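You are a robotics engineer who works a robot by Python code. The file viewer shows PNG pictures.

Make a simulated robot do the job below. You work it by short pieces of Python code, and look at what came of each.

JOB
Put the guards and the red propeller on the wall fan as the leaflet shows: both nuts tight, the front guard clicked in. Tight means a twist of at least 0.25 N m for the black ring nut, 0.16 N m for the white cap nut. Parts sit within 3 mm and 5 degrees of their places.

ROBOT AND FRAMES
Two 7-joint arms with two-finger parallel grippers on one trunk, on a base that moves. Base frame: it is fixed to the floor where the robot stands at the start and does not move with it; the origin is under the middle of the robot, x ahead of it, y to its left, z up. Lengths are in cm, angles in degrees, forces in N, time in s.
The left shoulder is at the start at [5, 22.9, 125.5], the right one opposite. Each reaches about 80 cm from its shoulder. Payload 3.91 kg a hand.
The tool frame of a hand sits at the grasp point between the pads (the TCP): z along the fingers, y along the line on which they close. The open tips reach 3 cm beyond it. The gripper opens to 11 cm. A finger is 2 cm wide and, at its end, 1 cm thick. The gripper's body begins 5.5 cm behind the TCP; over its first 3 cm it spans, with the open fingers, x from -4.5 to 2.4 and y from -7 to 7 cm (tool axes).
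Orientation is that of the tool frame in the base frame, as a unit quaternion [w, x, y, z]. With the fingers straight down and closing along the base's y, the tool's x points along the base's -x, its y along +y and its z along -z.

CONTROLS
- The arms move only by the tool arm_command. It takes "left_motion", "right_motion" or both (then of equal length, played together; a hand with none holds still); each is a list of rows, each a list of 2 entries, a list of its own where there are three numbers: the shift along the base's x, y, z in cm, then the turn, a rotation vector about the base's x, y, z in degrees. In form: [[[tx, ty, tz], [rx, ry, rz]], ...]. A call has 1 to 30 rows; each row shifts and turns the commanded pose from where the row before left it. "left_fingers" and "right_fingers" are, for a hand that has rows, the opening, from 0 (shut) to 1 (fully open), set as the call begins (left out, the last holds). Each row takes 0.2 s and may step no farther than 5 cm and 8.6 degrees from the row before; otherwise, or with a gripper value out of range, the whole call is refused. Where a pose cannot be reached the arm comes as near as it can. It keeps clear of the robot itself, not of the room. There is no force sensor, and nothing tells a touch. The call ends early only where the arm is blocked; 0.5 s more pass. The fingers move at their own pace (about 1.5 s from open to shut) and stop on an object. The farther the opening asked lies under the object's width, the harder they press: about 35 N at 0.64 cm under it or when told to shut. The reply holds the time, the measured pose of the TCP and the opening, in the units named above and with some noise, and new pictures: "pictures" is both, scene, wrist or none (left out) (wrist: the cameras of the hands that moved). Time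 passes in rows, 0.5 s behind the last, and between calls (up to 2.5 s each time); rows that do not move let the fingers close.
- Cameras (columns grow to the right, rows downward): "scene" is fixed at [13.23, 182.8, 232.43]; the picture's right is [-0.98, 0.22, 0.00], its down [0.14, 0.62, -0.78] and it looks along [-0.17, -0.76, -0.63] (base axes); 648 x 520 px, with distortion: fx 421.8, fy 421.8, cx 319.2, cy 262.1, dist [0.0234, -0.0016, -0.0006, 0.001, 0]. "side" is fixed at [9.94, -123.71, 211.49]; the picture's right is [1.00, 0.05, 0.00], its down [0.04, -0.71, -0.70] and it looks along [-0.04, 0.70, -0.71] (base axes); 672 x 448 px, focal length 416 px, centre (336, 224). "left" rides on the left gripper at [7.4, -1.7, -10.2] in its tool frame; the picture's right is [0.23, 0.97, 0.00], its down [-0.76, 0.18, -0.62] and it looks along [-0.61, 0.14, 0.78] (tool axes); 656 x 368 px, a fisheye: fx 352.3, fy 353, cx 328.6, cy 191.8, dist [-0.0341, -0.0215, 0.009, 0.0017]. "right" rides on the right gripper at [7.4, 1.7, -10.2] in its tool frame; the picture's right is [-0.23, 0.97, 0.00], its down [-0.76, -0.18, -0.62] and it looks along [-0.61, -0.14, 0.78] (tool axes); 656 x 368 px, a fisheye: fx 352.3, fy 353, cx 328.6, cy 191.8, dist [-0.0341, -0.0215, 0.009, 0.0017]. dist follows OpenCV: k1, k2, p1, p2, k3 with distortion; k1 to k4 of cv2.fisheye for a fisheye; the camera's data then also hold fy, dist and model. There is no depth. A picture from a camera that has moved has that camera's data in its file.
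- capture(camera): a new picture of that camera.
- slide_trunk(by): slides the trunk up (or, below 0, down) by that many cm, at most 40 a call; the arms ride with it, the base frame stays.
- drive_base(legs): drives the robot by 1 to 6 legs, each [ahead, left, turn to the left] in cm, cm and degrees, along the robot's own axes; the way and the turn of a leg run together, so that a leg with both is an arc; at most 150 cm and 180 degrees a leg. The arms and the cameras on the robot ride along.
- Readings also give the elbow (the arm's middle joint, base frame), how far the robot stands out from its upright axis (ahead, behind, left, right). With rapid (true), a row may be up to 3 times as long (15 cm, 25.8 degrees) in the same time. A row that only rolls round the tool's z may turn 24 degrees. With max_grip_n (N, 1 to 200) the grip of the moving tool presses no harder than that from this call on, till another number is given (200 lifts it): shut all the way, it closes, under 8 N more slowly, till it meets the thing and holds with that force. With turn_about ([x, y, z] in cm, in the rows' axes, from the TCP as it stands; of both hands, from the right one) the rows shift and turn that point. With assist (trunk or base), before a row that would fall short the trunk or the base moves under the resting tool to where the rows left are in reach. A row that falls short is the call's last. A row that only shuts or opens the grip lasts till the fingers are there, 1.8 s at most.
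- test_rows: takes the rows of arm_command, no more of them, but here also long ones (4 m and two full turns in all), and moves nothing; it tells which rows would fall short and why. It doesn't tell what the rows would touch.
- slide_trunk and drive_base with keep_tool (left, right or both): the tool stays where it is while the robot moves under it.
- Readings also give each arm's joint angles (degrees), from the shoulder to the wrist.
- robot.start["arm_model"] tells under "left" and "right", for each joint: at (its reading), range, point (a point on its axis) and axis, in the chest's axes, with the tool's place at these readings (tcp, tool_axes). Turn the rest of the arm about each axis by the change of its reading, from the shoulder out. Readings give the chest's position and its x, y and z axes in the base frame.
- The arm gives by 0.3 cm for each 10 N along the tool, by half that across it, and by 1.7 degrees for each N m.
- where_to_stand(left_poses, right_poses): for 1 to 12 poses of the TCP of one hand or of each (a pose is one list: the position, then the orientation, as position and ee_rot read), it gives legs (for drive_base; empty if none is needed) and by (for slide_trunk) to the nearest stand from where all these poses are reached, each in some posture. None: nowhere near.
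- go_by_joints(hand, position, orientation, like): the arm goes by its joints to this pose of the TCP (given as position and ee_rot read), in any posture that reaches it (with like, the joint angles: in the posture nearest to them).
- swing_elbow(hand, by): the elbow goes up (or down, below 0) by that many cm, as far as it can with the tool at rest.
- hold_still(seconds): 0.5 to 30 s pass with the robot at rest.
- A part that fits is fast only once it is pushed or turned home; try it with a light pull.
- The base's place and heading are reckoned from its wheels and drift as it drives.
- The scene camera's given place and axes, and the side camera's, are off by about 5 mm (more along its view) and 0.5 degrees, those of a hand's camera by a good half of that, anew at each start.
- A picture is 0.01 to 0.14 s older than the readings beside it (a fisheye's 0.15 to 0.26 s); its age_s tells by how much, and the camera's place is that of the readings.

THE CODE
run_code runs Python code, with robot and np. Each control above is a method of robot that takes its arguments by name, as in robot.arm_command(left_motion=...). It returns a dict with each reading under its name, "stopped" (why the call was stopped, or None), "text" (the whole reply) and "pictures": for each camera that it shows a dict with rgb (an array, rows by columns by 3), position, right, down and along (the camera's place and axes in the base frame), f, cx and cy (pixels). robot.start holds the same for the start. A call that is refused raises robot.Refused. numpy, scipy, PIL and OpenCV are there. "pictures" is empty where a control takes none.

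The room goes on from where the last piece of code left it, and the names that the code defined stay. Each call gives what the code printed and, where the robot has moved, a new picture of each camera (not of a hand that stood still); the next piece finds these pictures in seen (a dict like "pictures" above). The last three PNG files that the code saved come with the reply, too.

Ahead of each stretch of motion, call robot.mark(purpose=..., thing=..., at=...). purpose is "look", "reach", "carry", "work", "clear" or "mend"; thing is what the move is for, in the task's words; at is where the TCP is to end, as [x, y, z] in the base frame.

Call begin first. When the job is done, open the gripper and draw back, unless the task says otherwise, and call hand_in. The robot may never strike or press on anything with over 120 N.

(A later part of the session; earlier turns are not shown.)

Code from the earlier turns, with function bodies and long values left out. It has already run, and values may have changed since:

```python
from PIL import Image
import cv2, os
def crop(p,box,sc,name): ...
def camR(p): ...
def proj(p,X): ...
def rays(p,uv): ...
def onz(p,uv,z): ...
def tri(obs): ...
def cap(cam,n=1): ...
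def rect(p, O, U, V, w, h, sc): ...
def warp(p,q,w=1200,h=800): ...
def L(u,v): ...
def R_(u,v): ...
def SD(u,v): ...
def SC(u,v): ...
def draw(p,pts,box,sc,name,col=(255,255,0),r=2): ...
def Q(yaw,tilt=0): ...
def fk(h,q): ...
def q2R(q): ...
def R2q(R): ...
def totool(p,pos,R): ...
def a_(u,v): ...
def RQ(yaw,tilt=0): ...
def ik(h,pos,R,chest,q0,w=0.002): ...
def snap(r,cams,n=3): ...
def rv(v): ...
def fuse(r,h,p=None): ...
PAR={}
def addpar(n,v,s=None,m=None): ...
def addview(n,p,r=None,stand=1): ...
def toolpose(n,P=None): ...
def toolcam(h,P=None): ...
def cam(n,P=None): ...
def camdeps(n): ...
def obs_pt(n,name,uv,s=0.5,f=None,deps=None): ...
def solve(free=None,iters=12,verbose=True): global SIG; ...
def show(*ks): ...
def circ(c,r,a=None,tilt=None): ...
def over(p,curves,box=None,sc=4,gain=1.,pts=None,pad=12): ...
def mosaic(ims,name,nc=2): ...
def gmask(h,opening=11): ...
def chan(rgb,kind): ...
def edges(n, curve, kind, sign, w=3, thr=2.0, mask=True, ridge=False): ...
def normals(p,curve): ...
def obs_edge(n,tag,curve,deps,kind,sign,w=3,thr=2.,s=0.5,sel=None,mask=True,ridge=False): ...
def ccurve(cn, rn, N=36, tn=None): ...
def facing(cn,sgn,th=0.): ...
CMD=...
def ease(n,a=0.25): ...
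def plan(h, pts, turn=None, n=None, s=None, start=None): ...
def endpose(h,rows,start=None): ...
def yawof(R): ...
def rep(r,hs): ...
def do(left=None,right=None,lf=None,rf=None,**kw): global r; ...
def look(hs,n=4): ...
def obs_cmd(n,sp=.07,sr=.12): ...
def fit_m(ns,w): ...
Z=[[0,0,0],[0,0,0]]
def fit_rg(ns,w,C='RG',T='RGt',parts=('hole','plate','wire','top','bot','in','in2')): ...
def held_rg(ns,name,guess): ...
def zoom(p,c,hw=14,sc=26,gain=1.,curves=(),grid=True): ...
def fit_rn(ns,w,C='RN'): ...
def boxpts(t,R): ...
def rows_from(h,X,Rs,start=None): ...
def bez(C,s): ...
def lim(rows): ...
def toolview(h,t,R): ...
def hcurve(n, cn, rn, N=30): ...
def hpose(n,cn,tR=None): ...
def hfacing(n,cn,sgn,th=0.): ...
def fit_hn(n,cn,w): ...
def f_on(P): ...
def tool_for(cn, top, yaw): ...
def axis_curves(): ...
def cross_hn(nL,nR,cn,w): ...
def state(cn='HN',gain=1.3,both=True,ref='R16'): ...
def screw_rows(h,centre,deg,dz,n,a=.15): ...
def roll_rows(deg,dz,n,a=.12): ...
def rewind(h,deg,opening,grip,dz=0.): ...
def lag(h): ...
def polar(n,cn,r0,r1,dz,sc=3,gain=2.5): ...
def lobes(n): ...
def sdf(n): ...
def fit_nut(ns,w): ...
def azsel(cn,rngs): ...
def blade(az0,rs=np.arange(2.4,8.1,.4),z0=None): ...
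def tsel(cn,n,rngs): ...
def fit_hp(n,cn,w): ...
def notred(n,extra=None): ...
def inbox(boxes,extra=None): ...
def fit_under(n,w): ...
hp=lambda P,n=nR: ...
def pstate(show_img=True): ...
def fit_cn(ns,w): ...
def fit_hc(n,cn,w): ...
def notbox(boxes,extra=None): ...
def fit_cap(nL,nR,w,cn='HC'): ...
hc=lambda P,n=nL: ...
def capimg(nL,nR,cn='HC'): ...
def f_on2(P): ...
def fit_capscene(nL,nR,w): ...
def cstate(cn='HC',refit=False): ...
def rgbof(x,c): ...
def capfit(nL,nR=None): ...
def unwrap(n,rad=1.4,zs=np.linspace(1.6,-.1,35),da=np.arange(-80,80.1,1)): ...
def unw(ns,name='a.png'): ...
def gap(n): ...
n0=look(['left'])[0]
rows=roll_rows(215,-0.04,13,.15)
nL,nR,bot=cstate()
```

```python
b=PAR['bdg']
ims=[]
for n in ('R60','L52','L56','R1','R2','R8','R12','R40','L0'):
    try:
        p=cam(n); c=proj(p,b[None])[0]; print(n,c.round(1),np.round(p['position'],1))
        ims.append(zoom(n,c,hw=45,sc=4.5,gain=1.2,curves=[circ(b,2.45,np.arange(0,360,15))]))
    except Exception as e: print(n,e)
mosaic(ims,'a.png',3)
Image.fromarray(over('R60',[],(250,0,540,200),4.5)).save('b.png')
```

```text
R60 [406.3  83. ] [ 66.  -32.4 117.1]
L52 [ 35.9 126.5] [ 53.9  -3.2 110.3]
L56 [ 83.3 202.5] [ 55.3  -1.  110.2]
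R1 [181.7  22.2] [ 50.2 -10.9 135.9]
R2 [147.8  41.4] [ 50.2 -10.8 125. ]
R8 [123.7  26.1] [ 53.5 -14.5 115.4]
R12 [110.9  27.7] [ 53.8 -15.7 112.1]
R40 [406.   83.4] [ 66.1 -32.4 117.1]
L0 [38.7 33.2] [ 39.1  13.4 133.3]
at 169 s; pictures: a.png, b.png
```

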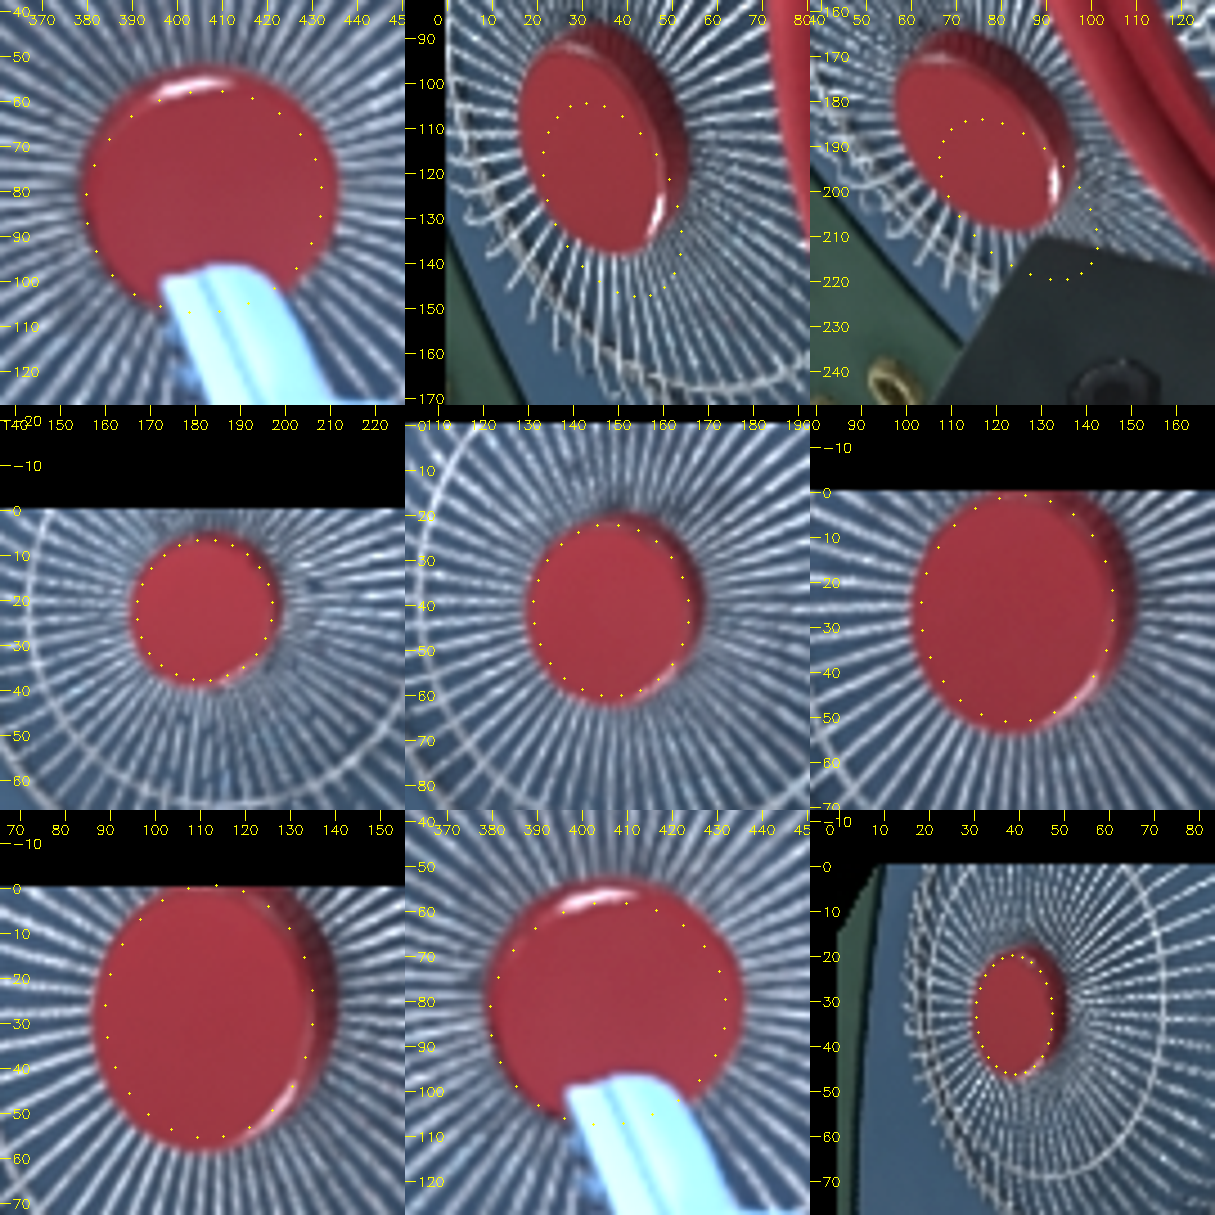

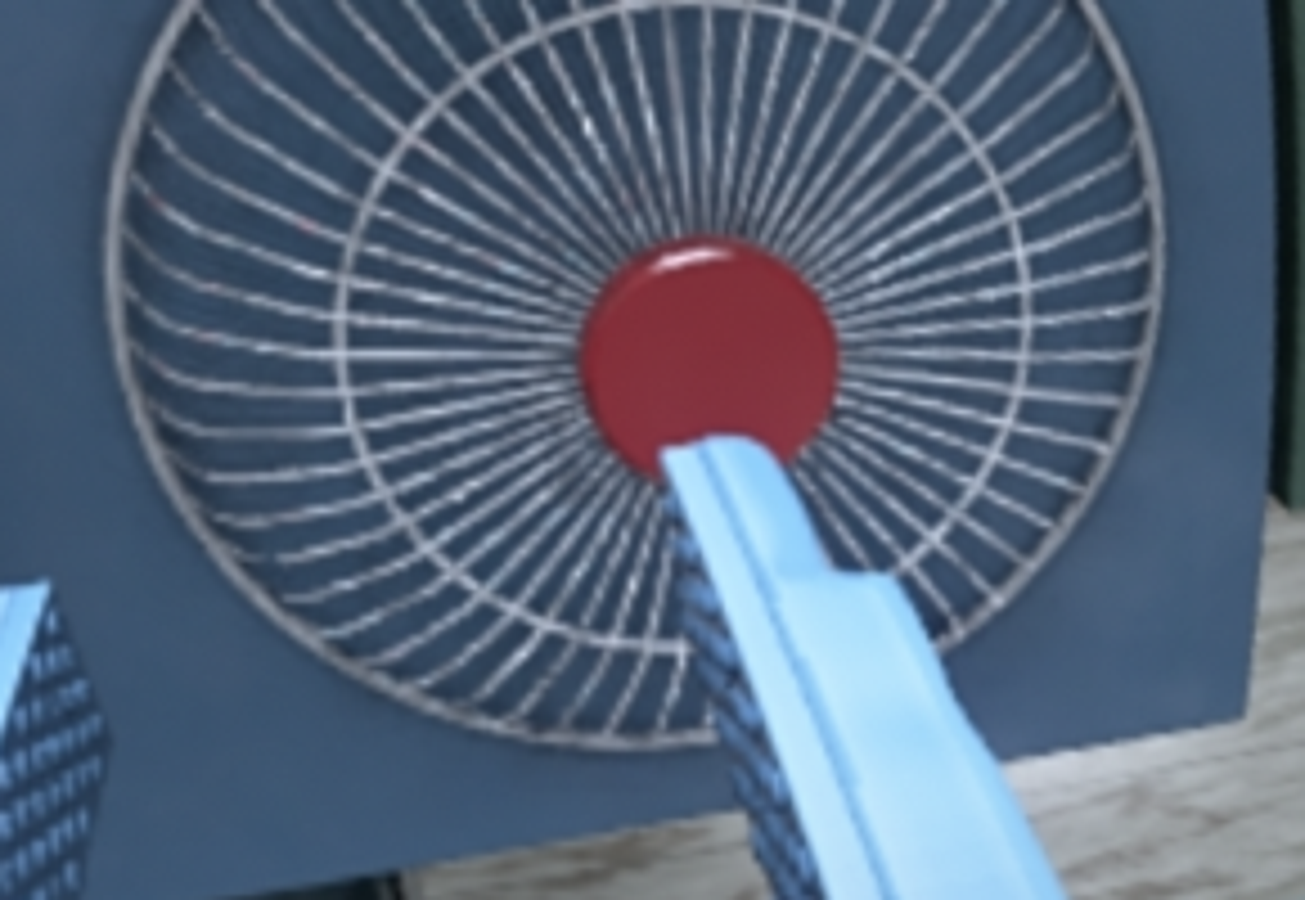

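```python
addpar('FG',[52.85,-33.4,87.6]); addpar('FGt',[0,0],.05)
addpar('fg_top',[2.65,0],[.3,.001]); addpar('fg_bot',[2.7,-1.],[.3,.5]); addpar('fg_ring',[7.7,-1.6],[1,1]); addpar('fg_rim',[12.6,-5.6],[1,1])
def fgcur(C='FG',T='FGt'): return [ccurve(C,k,N,T)(PAR,0) for k,N in (('fg_top',24),('fg_bot',24),('fg_ring',60),('fg_rim',90))]
mosaic([over(n,fgcur(),None,640) for n in ('R60','R2','R8','L0')],'a.png',2)
```

```text
at 169 s; pictures: a.png
```

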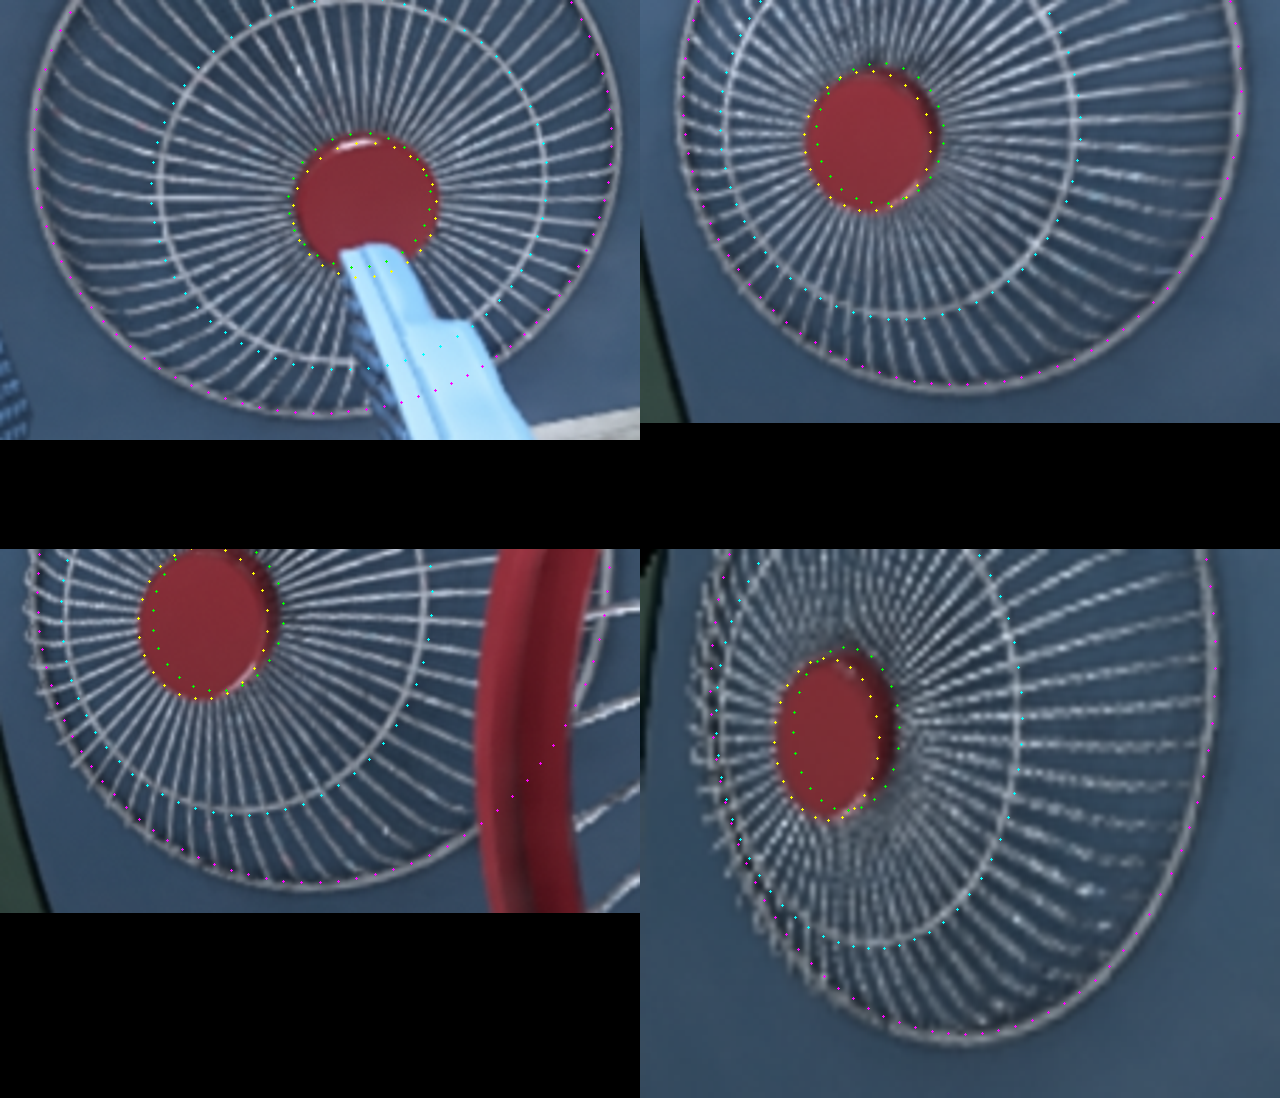

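```python
def fit_fg(ns,w,C='FG',T='FGt',parts=('top','bot','ring','rim'),rimsel=None):
  for n in ns:
    d=[C,T]
    if 'top' in parts: obs_edge(n,'fg_top',ccurve(C,'fg_top',30,T),d+['fg_top'],'red',-1,w,sel=facing(C,-1,.05),s=.5,thr=5)
    if 'bot' in parts: obs_edge(n,'fg_bot',ccurve(C,'fg_bot',30,T),d+['fg_bot'],'red',-1,w,sel=facing(C,1,.1),s=.6,thr=5)
    if 'ring' in parts: obs_edge(n,'fg_ring',ccurve(C,'fg_ring',72,T),d+['fg_ring'],'G',1,w,sel=notred(n),ridge=True,thr=5,s=.6)
    if 'rim' in parts: obs_edge(n,'fg_rim',ccurve(C,'fg_rim',90,T),d+['fg_rim'],'G',1,w,sel=notred(n,rimsel or facing(C,1,-.55)),ridge=True,thr=5,s=.6)
FGV=['R60','R40','R1','R2','R8','R9','R10','R11','R12','L0']
fgp=['FG','FGt','fg_top','fg_bot','fg_ring','fg_rim']
for w in (4,3,2,2):
    fit_fg(FGV,w); solve(fgp+['v_'+n for n in FGV],verbose=False)
solve(fgp+['v_'+n for n in FGV])
show(*fgp)
mosaic([over(n,fgcur(),None,640) for n in ('R60','R2','R12','L0')],'a.png',2)
```

```text
big ('R1', 'gd') 1.18
FG [ 52.9  -33.54  87.47] +- [0.01 0.02 0.03]
FGt [0.04 0.03] +- [0.04 0.04]
fg_top [ 2.64 -0.  ] +- [0.01 0.  ]
fg_bot [ 2.63 -0.95] +- [0.02 0.04]
fg_ring [ 7.48 -1.62] +- [0.01 0.02]
fg_rim [12.68 -5.29] +- [0.01 0.03]
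at 169 s; pictures: a.png
```

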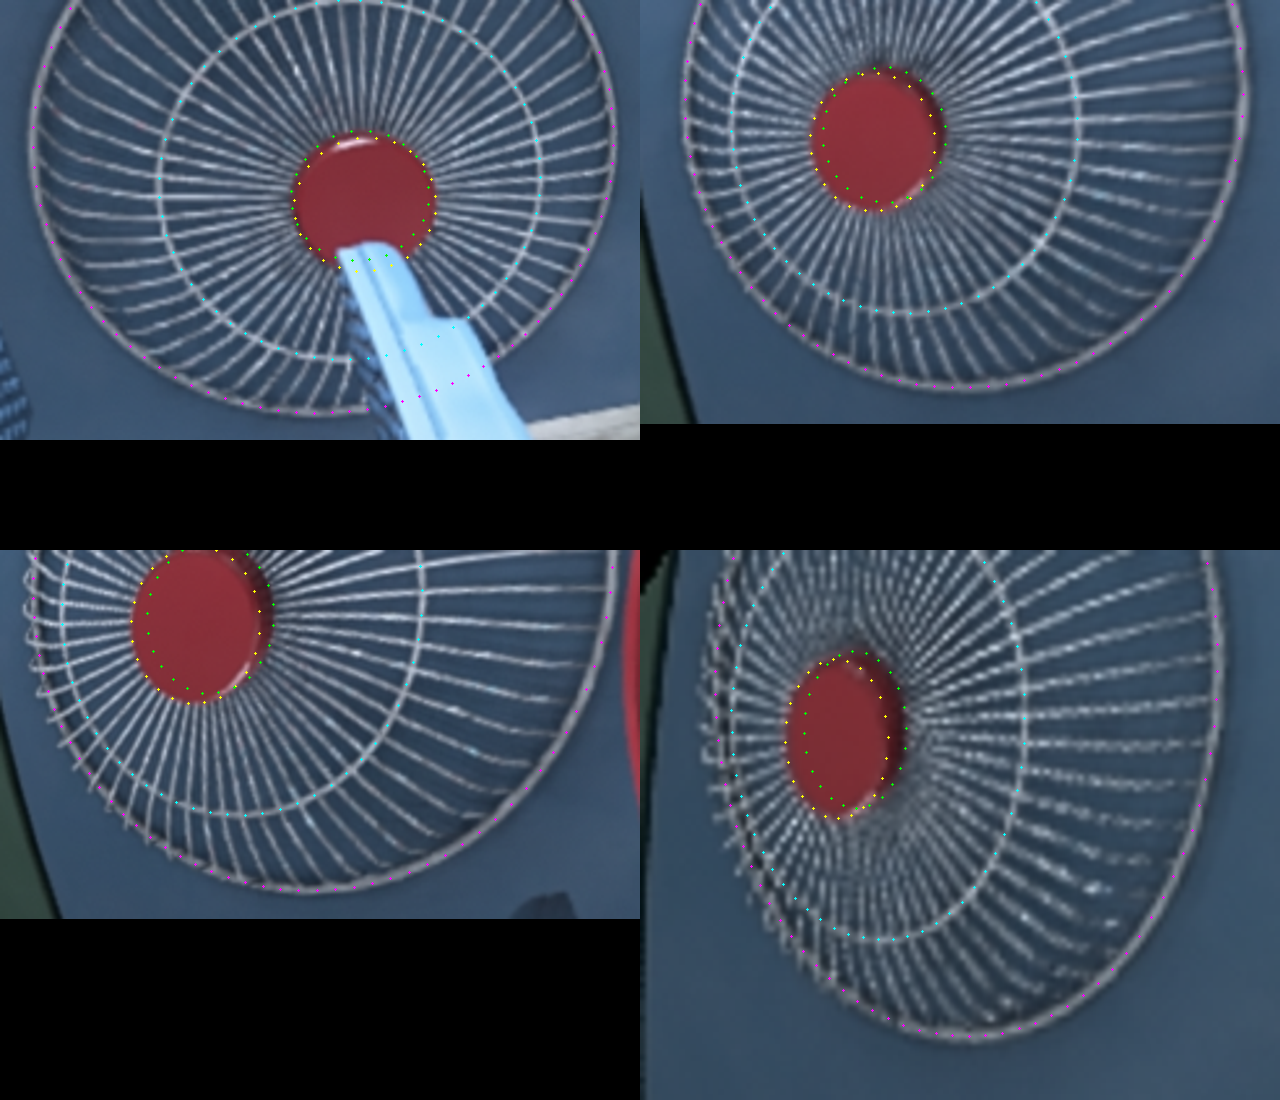

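```python
def simview(h,pos,yaw,op,curves,tilt=0):
    p=toolview(h,np.array(pos,float),RQ(yaw,tilt)); m=gmask(h,op)
    im=np.dstack([(m>0)*90]*3).astype(np.uint8).copy()
    for i,c in enumerate(curves):
        for u,v in proj(p,c):
            if np.isfinite(u) and abs(u)<2000 and abs(v)<2000: cv2.circle(im,(int(u),int(v)),1,[(255,80,80),(255,255,255),(0,255,255),(255,255,0)][i%4],-1)
    cv2.putText(im,str((pos,yaw)),(5,360),0,.5,(0,255,0),1); return im
A=PAR['RGA']; rim=circ(A+[0,0,5.31],13.28)
cv=[rim,circ(A+[0,0,6.5],12.68),circ(A+[0,0,11.8],2.64)]
ims=[simview('left',p,y,5,cv) for p,y in (((62,17,108),-20),((60,17,108),0),((58,17,110),-10),((56,17,108),-30))]+[simview('right',(60.9,-6.3,105),y,5.2,cv) for y in (166,)]
mosaic(ims,'a.png',2)
G=PAR['FG']
R166=CMD['right'][1]
def T(h,pts,Rs):
    rows=rows_from(h,pts,Rs); x=robot.test_rows(**{h+'_motion':rows}); print(x['text'])
T('right',[[G[0],G[1],89.65],[G[0],G[1],109],[A[0],A[1],109],[A[0],A[1],103]],[R166]*4)
```

```text
right hand would fall short: row 3, 4 (row 3: the arm would meet the other arm; short by 9.4 cm and 0.0 degrees; the last pose is in reach with the trunk moved by -25.0 cm; with assist the robot looks for a place from which the rows are in reach)
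at 169 s; pictures: scene, side, a.png
```

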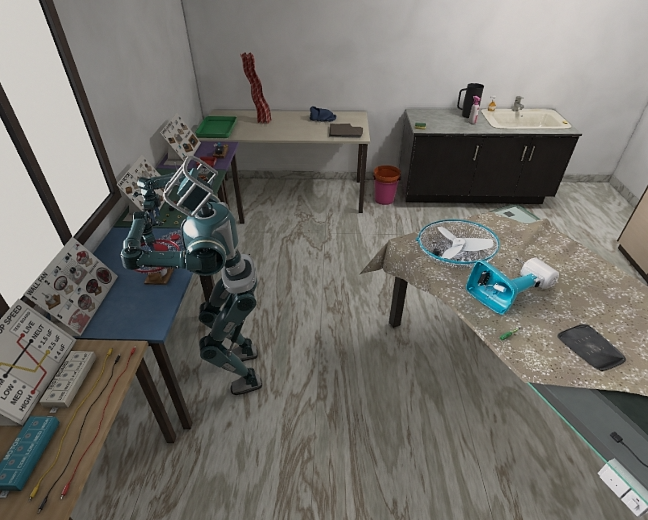

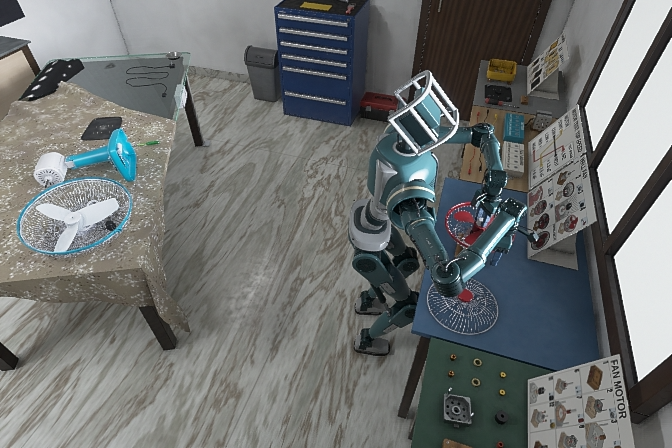

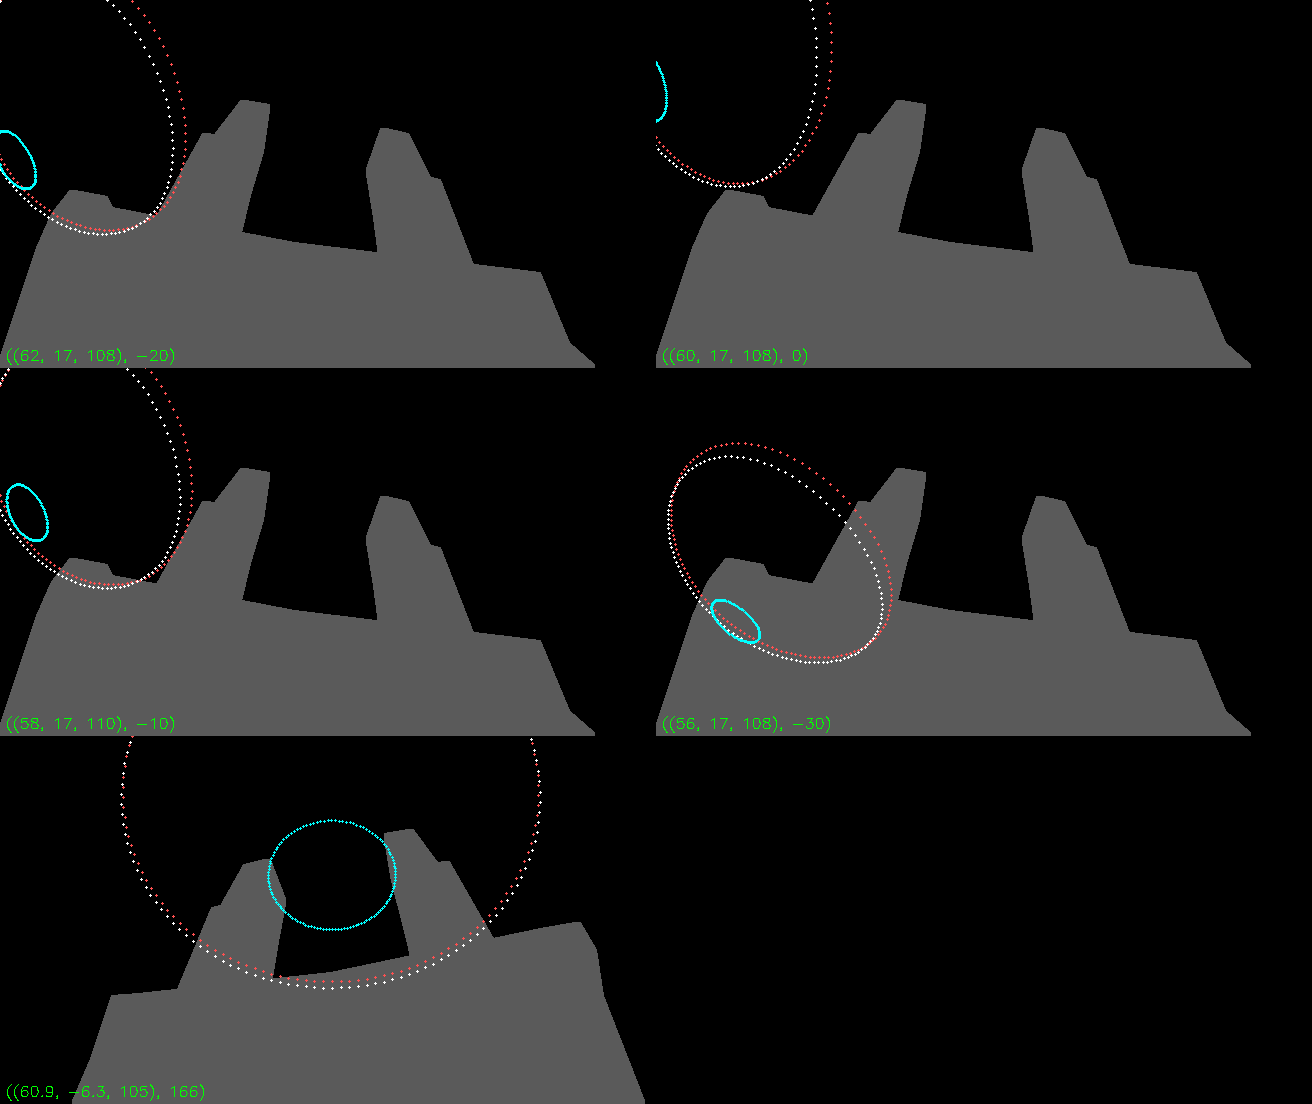

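```python
tgt=[58,17.5,109]
robot.mark(purpose='clear',thing='white cap nut',at=tgt)
p0=CMD['left'][0]
s=ease(11)
X=bez(np.array([p0,[p0[0],p0[1],106.5],[p0[0],p0[1]+1,109],tgt]),s)
y0=yawof(CMD['left'][1]); Rs=[RQ(y0+(-10-y0)*np.clip((k-.15)/.85,0,1)) for k in s]
rows=[Z,Z]+rows_from('left',X[1:],Rs[1:]); print(lim(rows)); print(np.round(X,1))
print(robot.test_rows(left_motion=rows)['text'])
```

```text
(np.float64(3.42), np.float64(4.44))
[[ 60.7  -6.3 100.1]
 [ 60.7  -6.3 101. ]
 [ 60.7  -6.1 103. ]
 [ 60.6  -4.8 105.7]
 [ 60.3  -1.9 107.4]
 [ 59.9   1.4 108.2]
 [ 59.5   4.8 108.6]
 [ 59.1   8.2 108.8]
 [ 58.7  11.6 108.9]
 [ 58.3  14.7 109. ]
 [ 58.1  16.7 109. ]
 [ 58.   17.5 109. ]]
every row is in reach
at 169 s; pictures: scene, side
```

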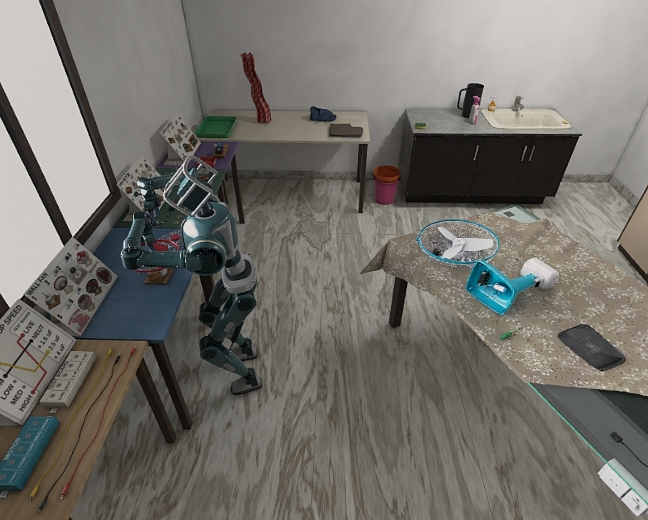

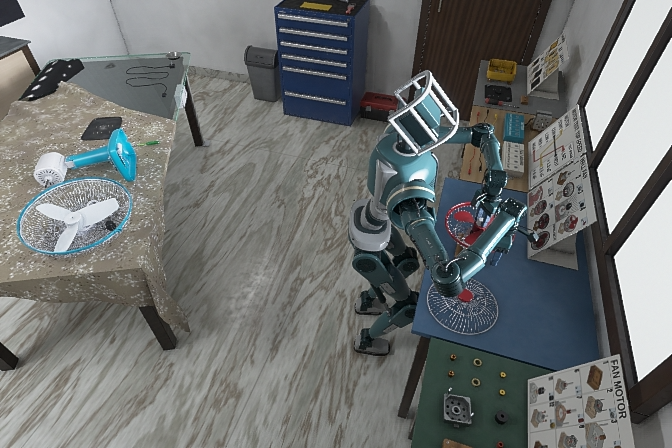

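```python
do(left=rows,lf=5.5)
nL,nR=look(['left','right'])
T('right',[[G[0],G[1],89.65],[G[0],G[1],109],[A[0],A[1],109],[A[0],A[1],103]],[R166]*4)
mosaic([over(nL,[rim],(0,0,260,260),2.6),over(nR,[rim],(0,30,260,290),2.6)],'a.png',2)
```

```text
left pos [58.1, 17.6, 109.02] cmd [ 58.   17.5 109. ] d [0.1  0.1  0.02] drot [-0.11  0.01  0.13] yaw -9.9 open 5.45 q [104.5, 43.0, -76.7, 125.8, -67.4, 101.9, -103.7] elbow [54.14, 46.91, 121.14]
t 172.8 stopped None chest [26.54, 4.15, 114.65]
["left joints allow a turn about the tool's z of: [70.0, -310.0]"]
views ['L61', 'R61']
every row is in reach
at 173 s; pictures: scene, left, side, a.png
```

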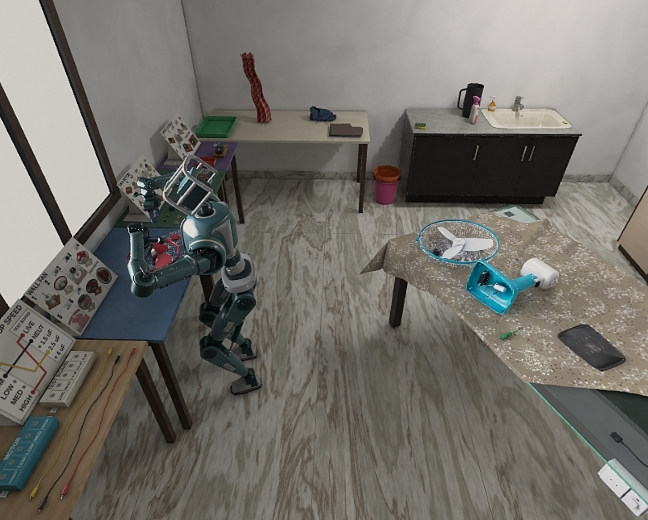

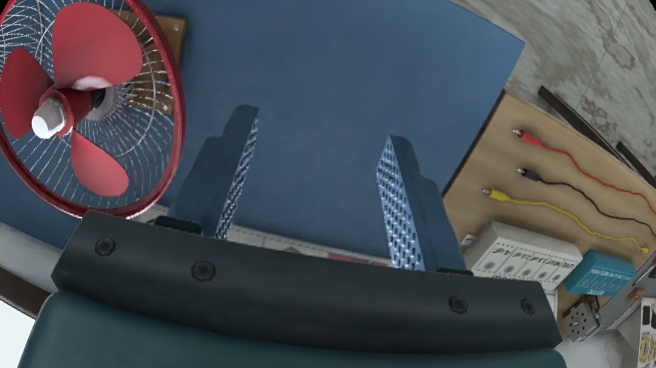

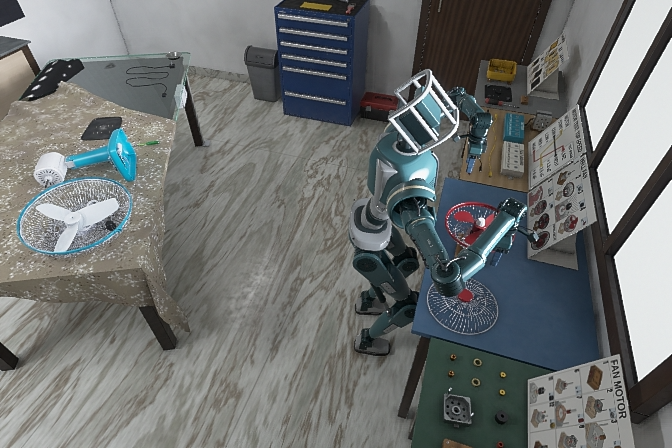

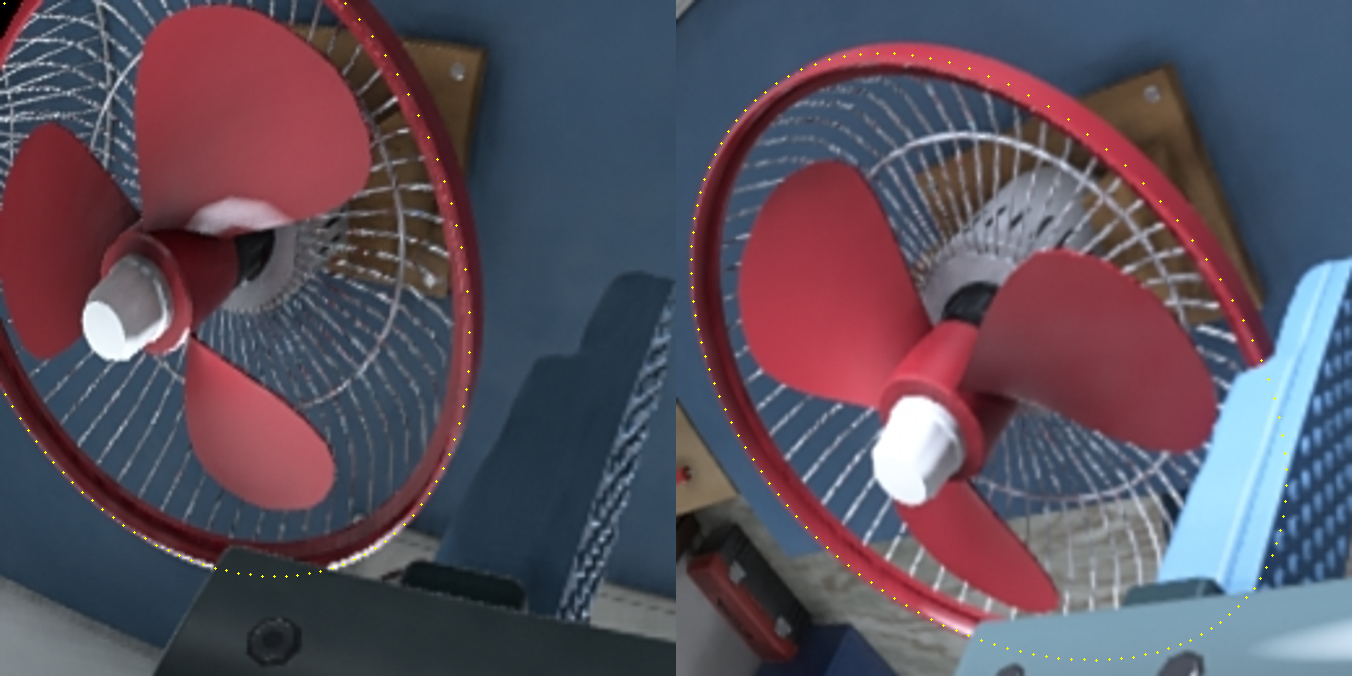

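```python
tgt=[round(G[0]-.02,2),round(G[1]+.02,2),90.0]
robot.mark(purpose='reach',thing='front guard',at=[tgt[0],tgt[1],89.7])
rows=plan('right',[[tgt[0],tgt[1],101],[tgt[0],tgt[1],96],tgt],None,9); print(lim(rows))
do(right=rows,rf=7.4)
nR=look(['right'])[0]
obs_cmd(nR)
for w in (5,3,2):
    fit_fg([nR],w); solve(['v_'+nR],verbose=(w==2))
t,R=toolpose(nR); print('tool',t,'minus badge',t-PAR['FG'],'tool-cmd',t-CMD['right'][0],SIG['v_'+nR])
Image.fromarray(over(nR,fgcur(),(60,0,620,280),2.4)).save('a.png')
```

```text
(np.float64(2.85), np.float64(0.0))
right pos [53.02, -33.47, 89.76] cmd [ 52.88 -33.52  90.  ] d [ 0.14  0.05 -0.24] drot [-0.11  0.01 -0.01] yaw 166.0 open 7.4 q [81.2, 99.9, -95.1, 136.2, -99.1, 79.5, 51.3] elbow [28.4, -49.7, 114.62]
t 174.9 stopped None chest [26.55, 3.99, 114.33]
["right joints allow a turn about the tool's z of: [120.0, -220.0]"]
views ['R62']
tool [ 52.95 -33.46  89.81] minus badge [0.05 0.08 2.34] tool-cmd [ 0.07  0.06 -0.19] [0.01 0.01 0.01 0.05 0.05 0.06]
at 175 s; pictures: scene, right, side, a.png
```

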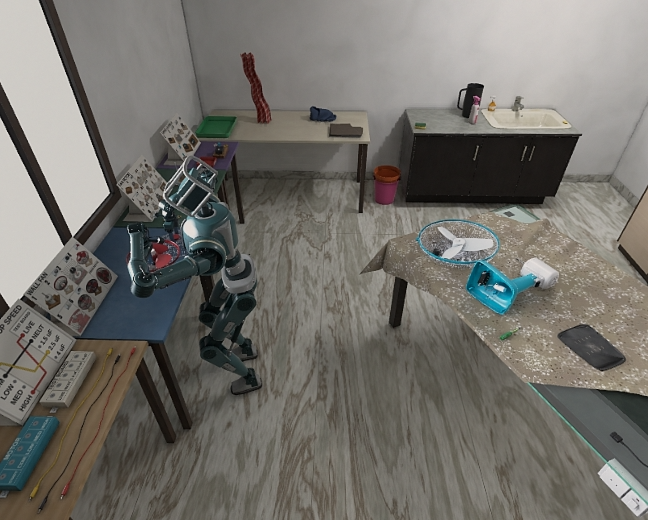

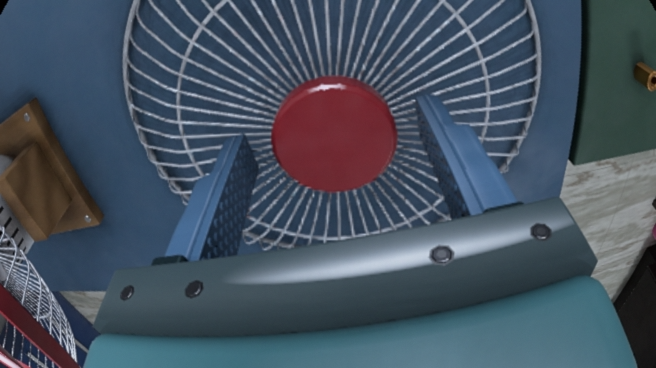

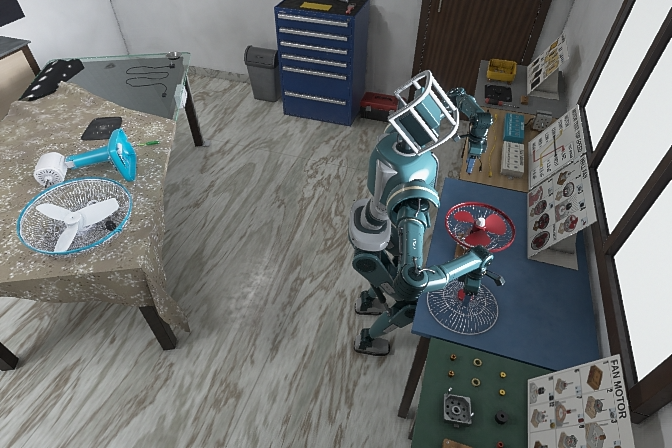

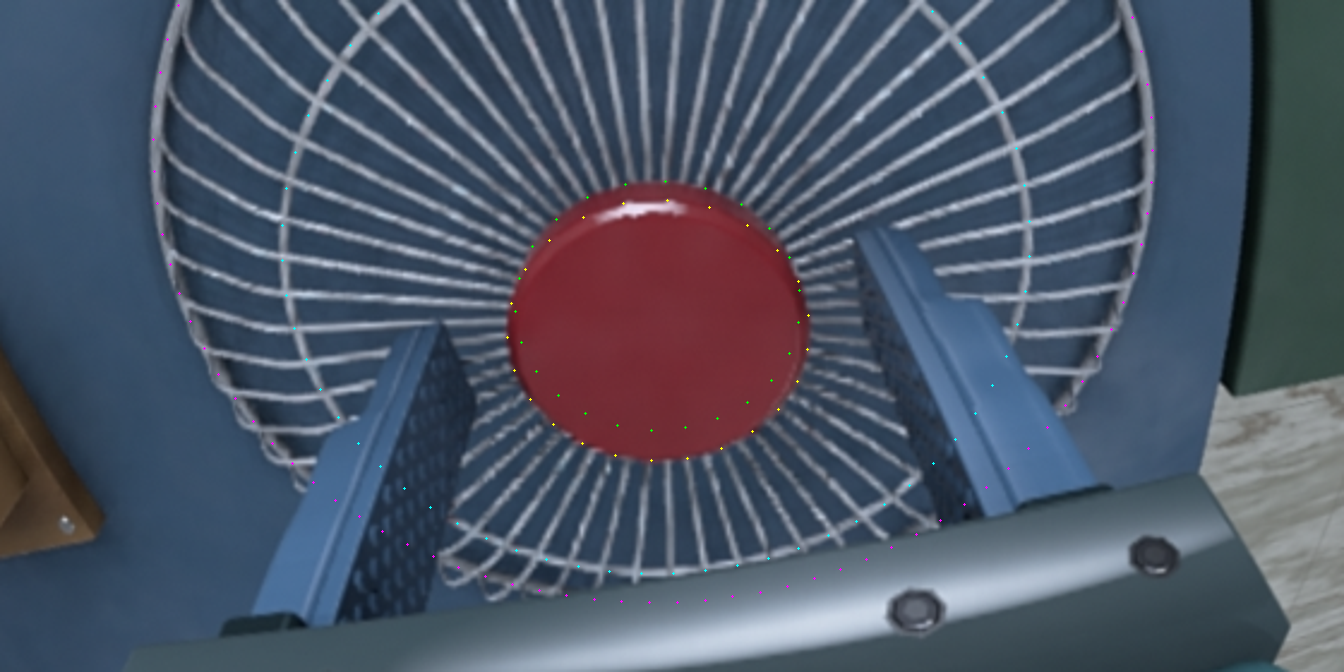

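```python
FGV+=['R62']
for w in (2,2):
    fit_fg(FGV,w); solve(fgp+['v_'+n for n in FGV],verbose=False)
show(*fgp); t,R=toolpose('R62'); print(t-PAR['FG'])
d=np.r_[PAR['FG'][:2]-t[:2],PAR['FG'][2]+PAR['fg_bot'][1]+3.1-t[2]]; print(d)
assert np.abs(d).max()<.35
do(right=[[d.round(3).tolist(),[0,0,0]],Z,Z],rf=0,max_grip_n=24)
nR=look(['right'])[0]
```

```text
FG [ 52.9  -33.55  87.45] +- [0.01 0.02 0.03]
FGt [0.04 0.02] +- [0.04 0.04]
fg_top [ 2.65 -0.  ] +- [0.01 0.  ]
fg_bot [ 2.63 -0.95] +- [0.01 0.03]
fg_ring [ 7.48 -1.62] +- [0.01 0.02]
fg_rim [12.69 -5.28] +- [0.01 0.02]
[0.05 0.07 2.35]
[-0.05 -0.07 -0.2 ]
right pos [52.83, -33.67, 89.56] cmd [ 52.83 -33.59  89.8 ] d [ 0.   -0.08 -0.24] drot [-0.13 -0.1  -0.01] yaw 166.0 open 5.35 q [80.9, 100.3, -95.3, 136.1, -99.3, 79.0, 50.9] elbow [28.04, -49.59, 114.72]
t 176.0 stopped None chest [26.56, 3.99, 114.33]
["right joints allow a turn about the tool's z of: [120.0, -220.0]"]
views ['R63']
at 176 s; pictures: scene, right, side
```

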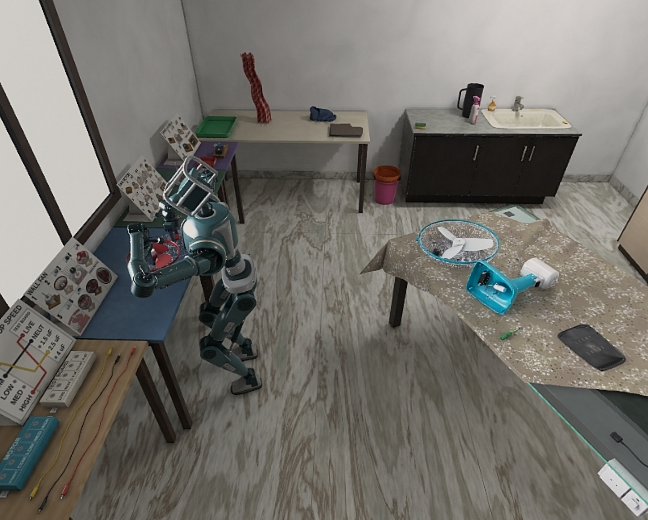

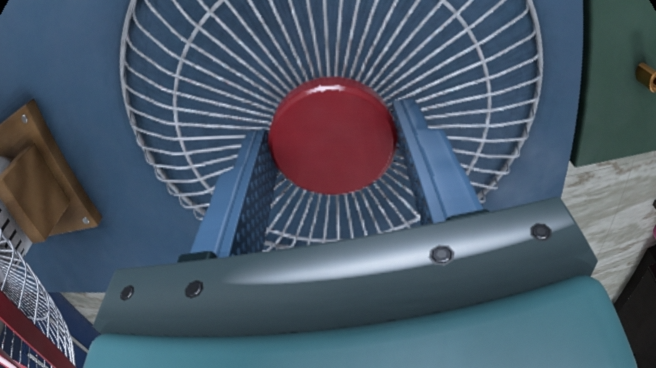

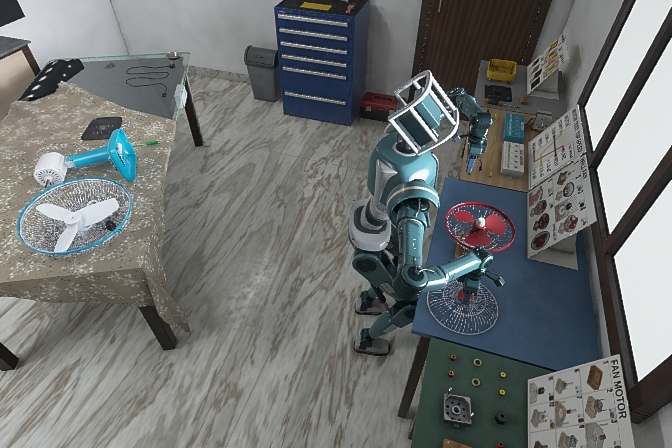

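```python
def fit_hf(n,cn,w,nT=None,parts=('top','bot','ring','rim'),rimsel=None):
    # n: the view; nT: the view that gives the holding tool's pose
    nT=nT or n; dp=[cn]+(camdeps(nT) if nT!=n else [])
    if 'top' in parts: obs_edge(n,'hf_top',hcurve(nT,cn,'fg_top',30),dp+['fg_top'],'red',-1,w,s=.5,sel=hfacing(nT,cn,-1,.05),thr=5)
    if 'bot' in parts: obs_edge(n,'hf_bot',hcurve(nT,cn,'fg_bot',30),dp+['fg_bot'],'red',-1,w,s=.6,sel=hfacing(nT,cn,1,.1),thr=5)
    if 'ring' in parts: obs_edge(n,'hf_ring',hcurve(nT,cn,'fg_ring',72),dp+['fg_ring'],'G',1,w,s=.6,ridge=True,thr=5)
    if 'rim' in parts: obs_edge(n,'hf_rim',hcurve(nT,cn,'fg_rim',90),dp+['fg_rim'],'G',1,w,s=.6,sel=rimsel or hfacing(nT,cn,1,-.55),ridge=True,thr=5)
def hfcur(n,cn): return [hcurve(n,cn,k,N)(PAR,0) for k,N in (('fg_top',24),('fg_bot',24),('fg_ring',60),('fg_rim',90))]
addpar('HF',[0,0,2.15,0,0],[.3,.3,.3,2,2])
for w in (4,3,2):
    fit_hf('R63','HF',w); solve(['HF'],verbose=(w==2))
show('HF'); print(hpose('R63','HF'))
Image.fromarray(over('R63',hfcur('R63','HF'),(60,0,620,280),2.4)).save('a.png')
A=PAR['RGA']; p0=CMD['right'][0]; drop=PAR['HF'][2]+PAR['FG'][2]-81.78+.15   # commanded TCP to the rim's underside
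tgt=[round(A[0]-.03,2),round(A[1],2),round(97.7+drop,2)]; print(drop,tgt)
C=np.array([p0,[p0[0],p0[1],104],[p0[0]-.5,p0[1]-2,113],[p0[0],p0[1],113],[57,-19,111],[tgt[0],tgt[1],112],[tgt[0],tgt[1],110],tgt])
def clear(X):
    ob=np.vstack([circ(A+[0,0,5.45],13.3),circ(A+[0,0,4.2],13.3),circ([A[0],A[1],99.45],1.3)]+[circ([A[0],A[1],97.],q) for q in (3,5,7,9,11)])
    out=[]
    for x in X:
        o=ob-[x[0],x[1],x[2]-drop]; rr=np.hypot(o[:,0],o[:,1]); out.append(np.hypot(np.maximum(np.abs(rr-12.7)-.25,0),np.maximum(-o[:,2],0)).min())
    return np.array(out)
X=bez(C,ease(18,.18)); print(np.c_[X,clear(X)].round(1))
rows=rows_from('right',X[1:],[R166]*18); print(lim(rows)); print(robot.test_rows(right_motion=rows)['text'])
```

```text
HF [0.03 0.03 2.08 0.12 0.06] +- [0.01 0.01 0.01 0.08 0.13]
(array([ 52.77, -33.77,  87.56]), array([-0.,  0.,  1.]))
7.906370390853761 [np.float64(60.85), np.float64(-6.31), np.float64(105.61)]
[[ 52.8 -33.6  89.8   2.2]
 [ 52.8 -33.6  90.5   2.2]
 [ 52.8 -33.6  92.2   2.2]
 [ 52.8 -33.7  94.8   2.3]
 [ 52.8 -33.8  98.1   2.4]
 [ 52.8 -33.8 101.4   2.5]
 [ 52.8 -33.6 104.7   2.2]
 [ 53.1 -32.6 107.8   3.6]
 [ 53.8 -30.3 110.    5.2]
 [ 54.7 -27.2 111.    6.1]
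 [ 55.6 -24.1 111.4   5.9]
 [ 56.5 -20.9 111.5   4.2]
 [ 57.5 -17.7 111.3   4. ]
 [ 58.4 -14.6 111.1   4.5]
 [ 59.3 -11.4 110.6   5.7]
 [ 60.2  -8.4 109.7   4.8]
 [ 60.8  -6.6 108.    3.3]
 [ 60.8  -6.3 106.3   2. ]
 [ 60.8  -6.3 105.6   1.3]]
(np.float64(3.31), np.float64(0.0))
every row is in reach
at 176 s; pictures: scene, side, a.png
```

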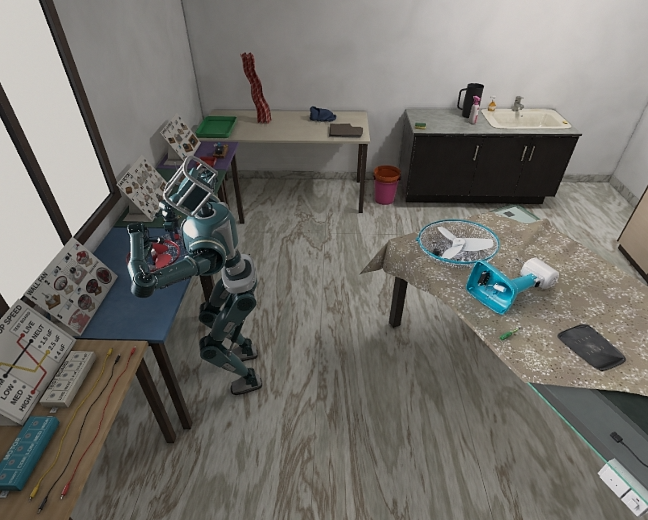

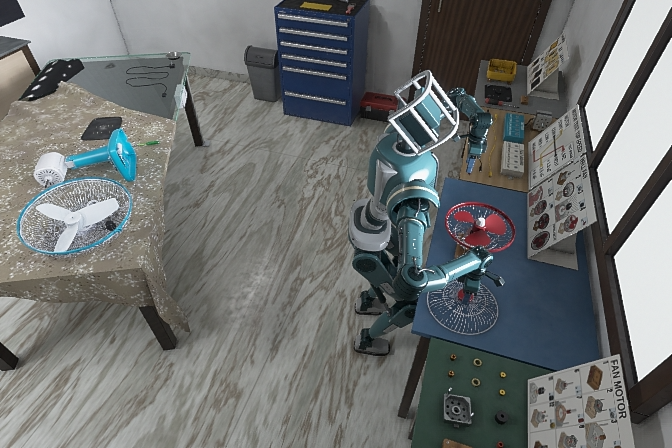

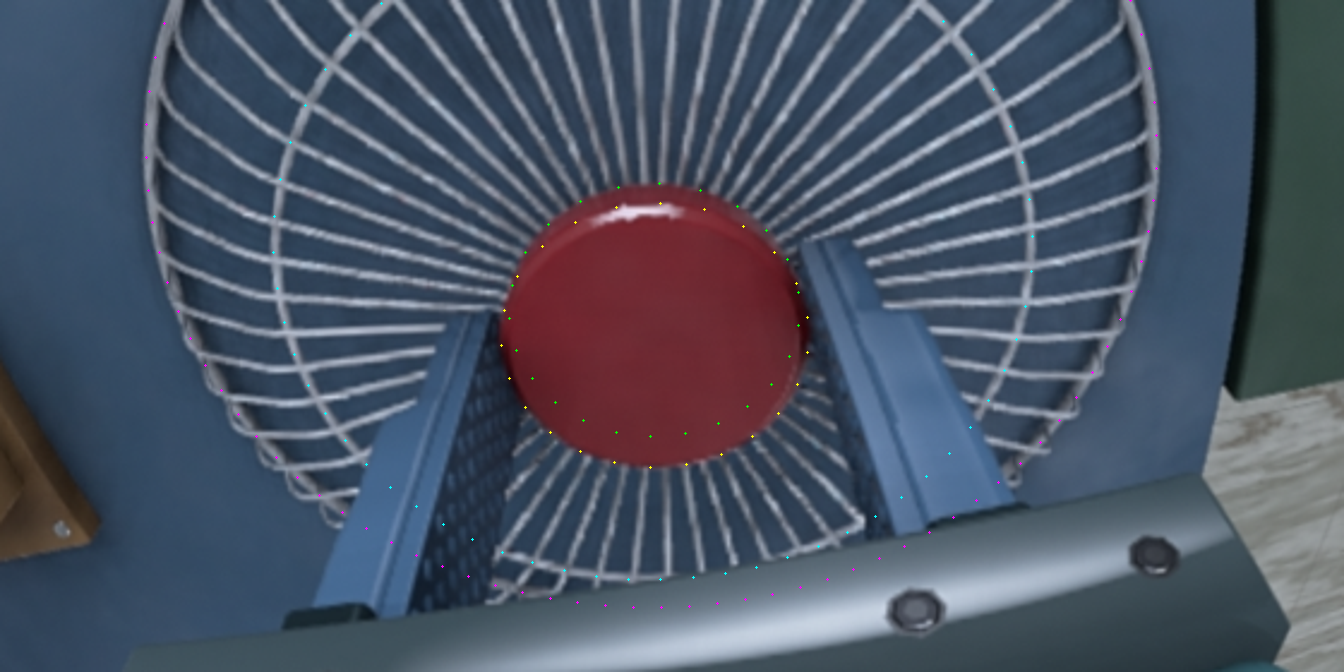

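```python
robot.mark(purpose='carry',thing='front guard',at=[A[0],A[1],103.5])
do(right=rows)
nL,nR=look(['left','right'])
addpar('HF2',PAR['HF'],[.3,.3,.3,2,2])
for w in (4,3,2):
    fit_hf(nR,'HF2',w); solve(['HF2'],verbose=(w==2))
show('HF2'); print(hpose(nR,'HF2'))
rgc=lambda:[ccurve('RGA',k,90,'RGAt')(PAR,0) for k in ('rg_top','rg_bot','rg_in')]
Image.fromarray(over(nR,hfcur(nR,'HF2')+rgc(),(60,0,620,280),2.4)).save('a.png')
Image.fromarray(over(nL,hfcur(nR,'HF2')+rgc(),(0,0,240,240),4)).save('b.png')
```

```text
right pos [60.91, -6.35, 105.31] cmd [ 60.85  -6.31 105.61] d [ 0.06 -0.04 -0.3 ] drot [-0.13 -0.1  -0.01] yaw 166.0 open 5.34 q [102.5, 37.1, -83.7, 121.5, -74.3, 96.5, 100.0] elbow [56.83, -35.76, 120.54]
t 180.1 stopped None chest [26.46, 4.01, 114.71]
["right joints allow a turn about the tool's z of: [110.0, -270.0]"]
views ['L64', 'R64']
HF2 [0.05 0.02 2.1  0.   0.31] +- [0.01 0.01 0.01 0.09 0.15]
(array([ 60.96,  -6.36, 103.26]), array([-0.01,  0.  ,  1.  ]))
at 180 s; pictures: scene, right, side, a.png, b.png
```

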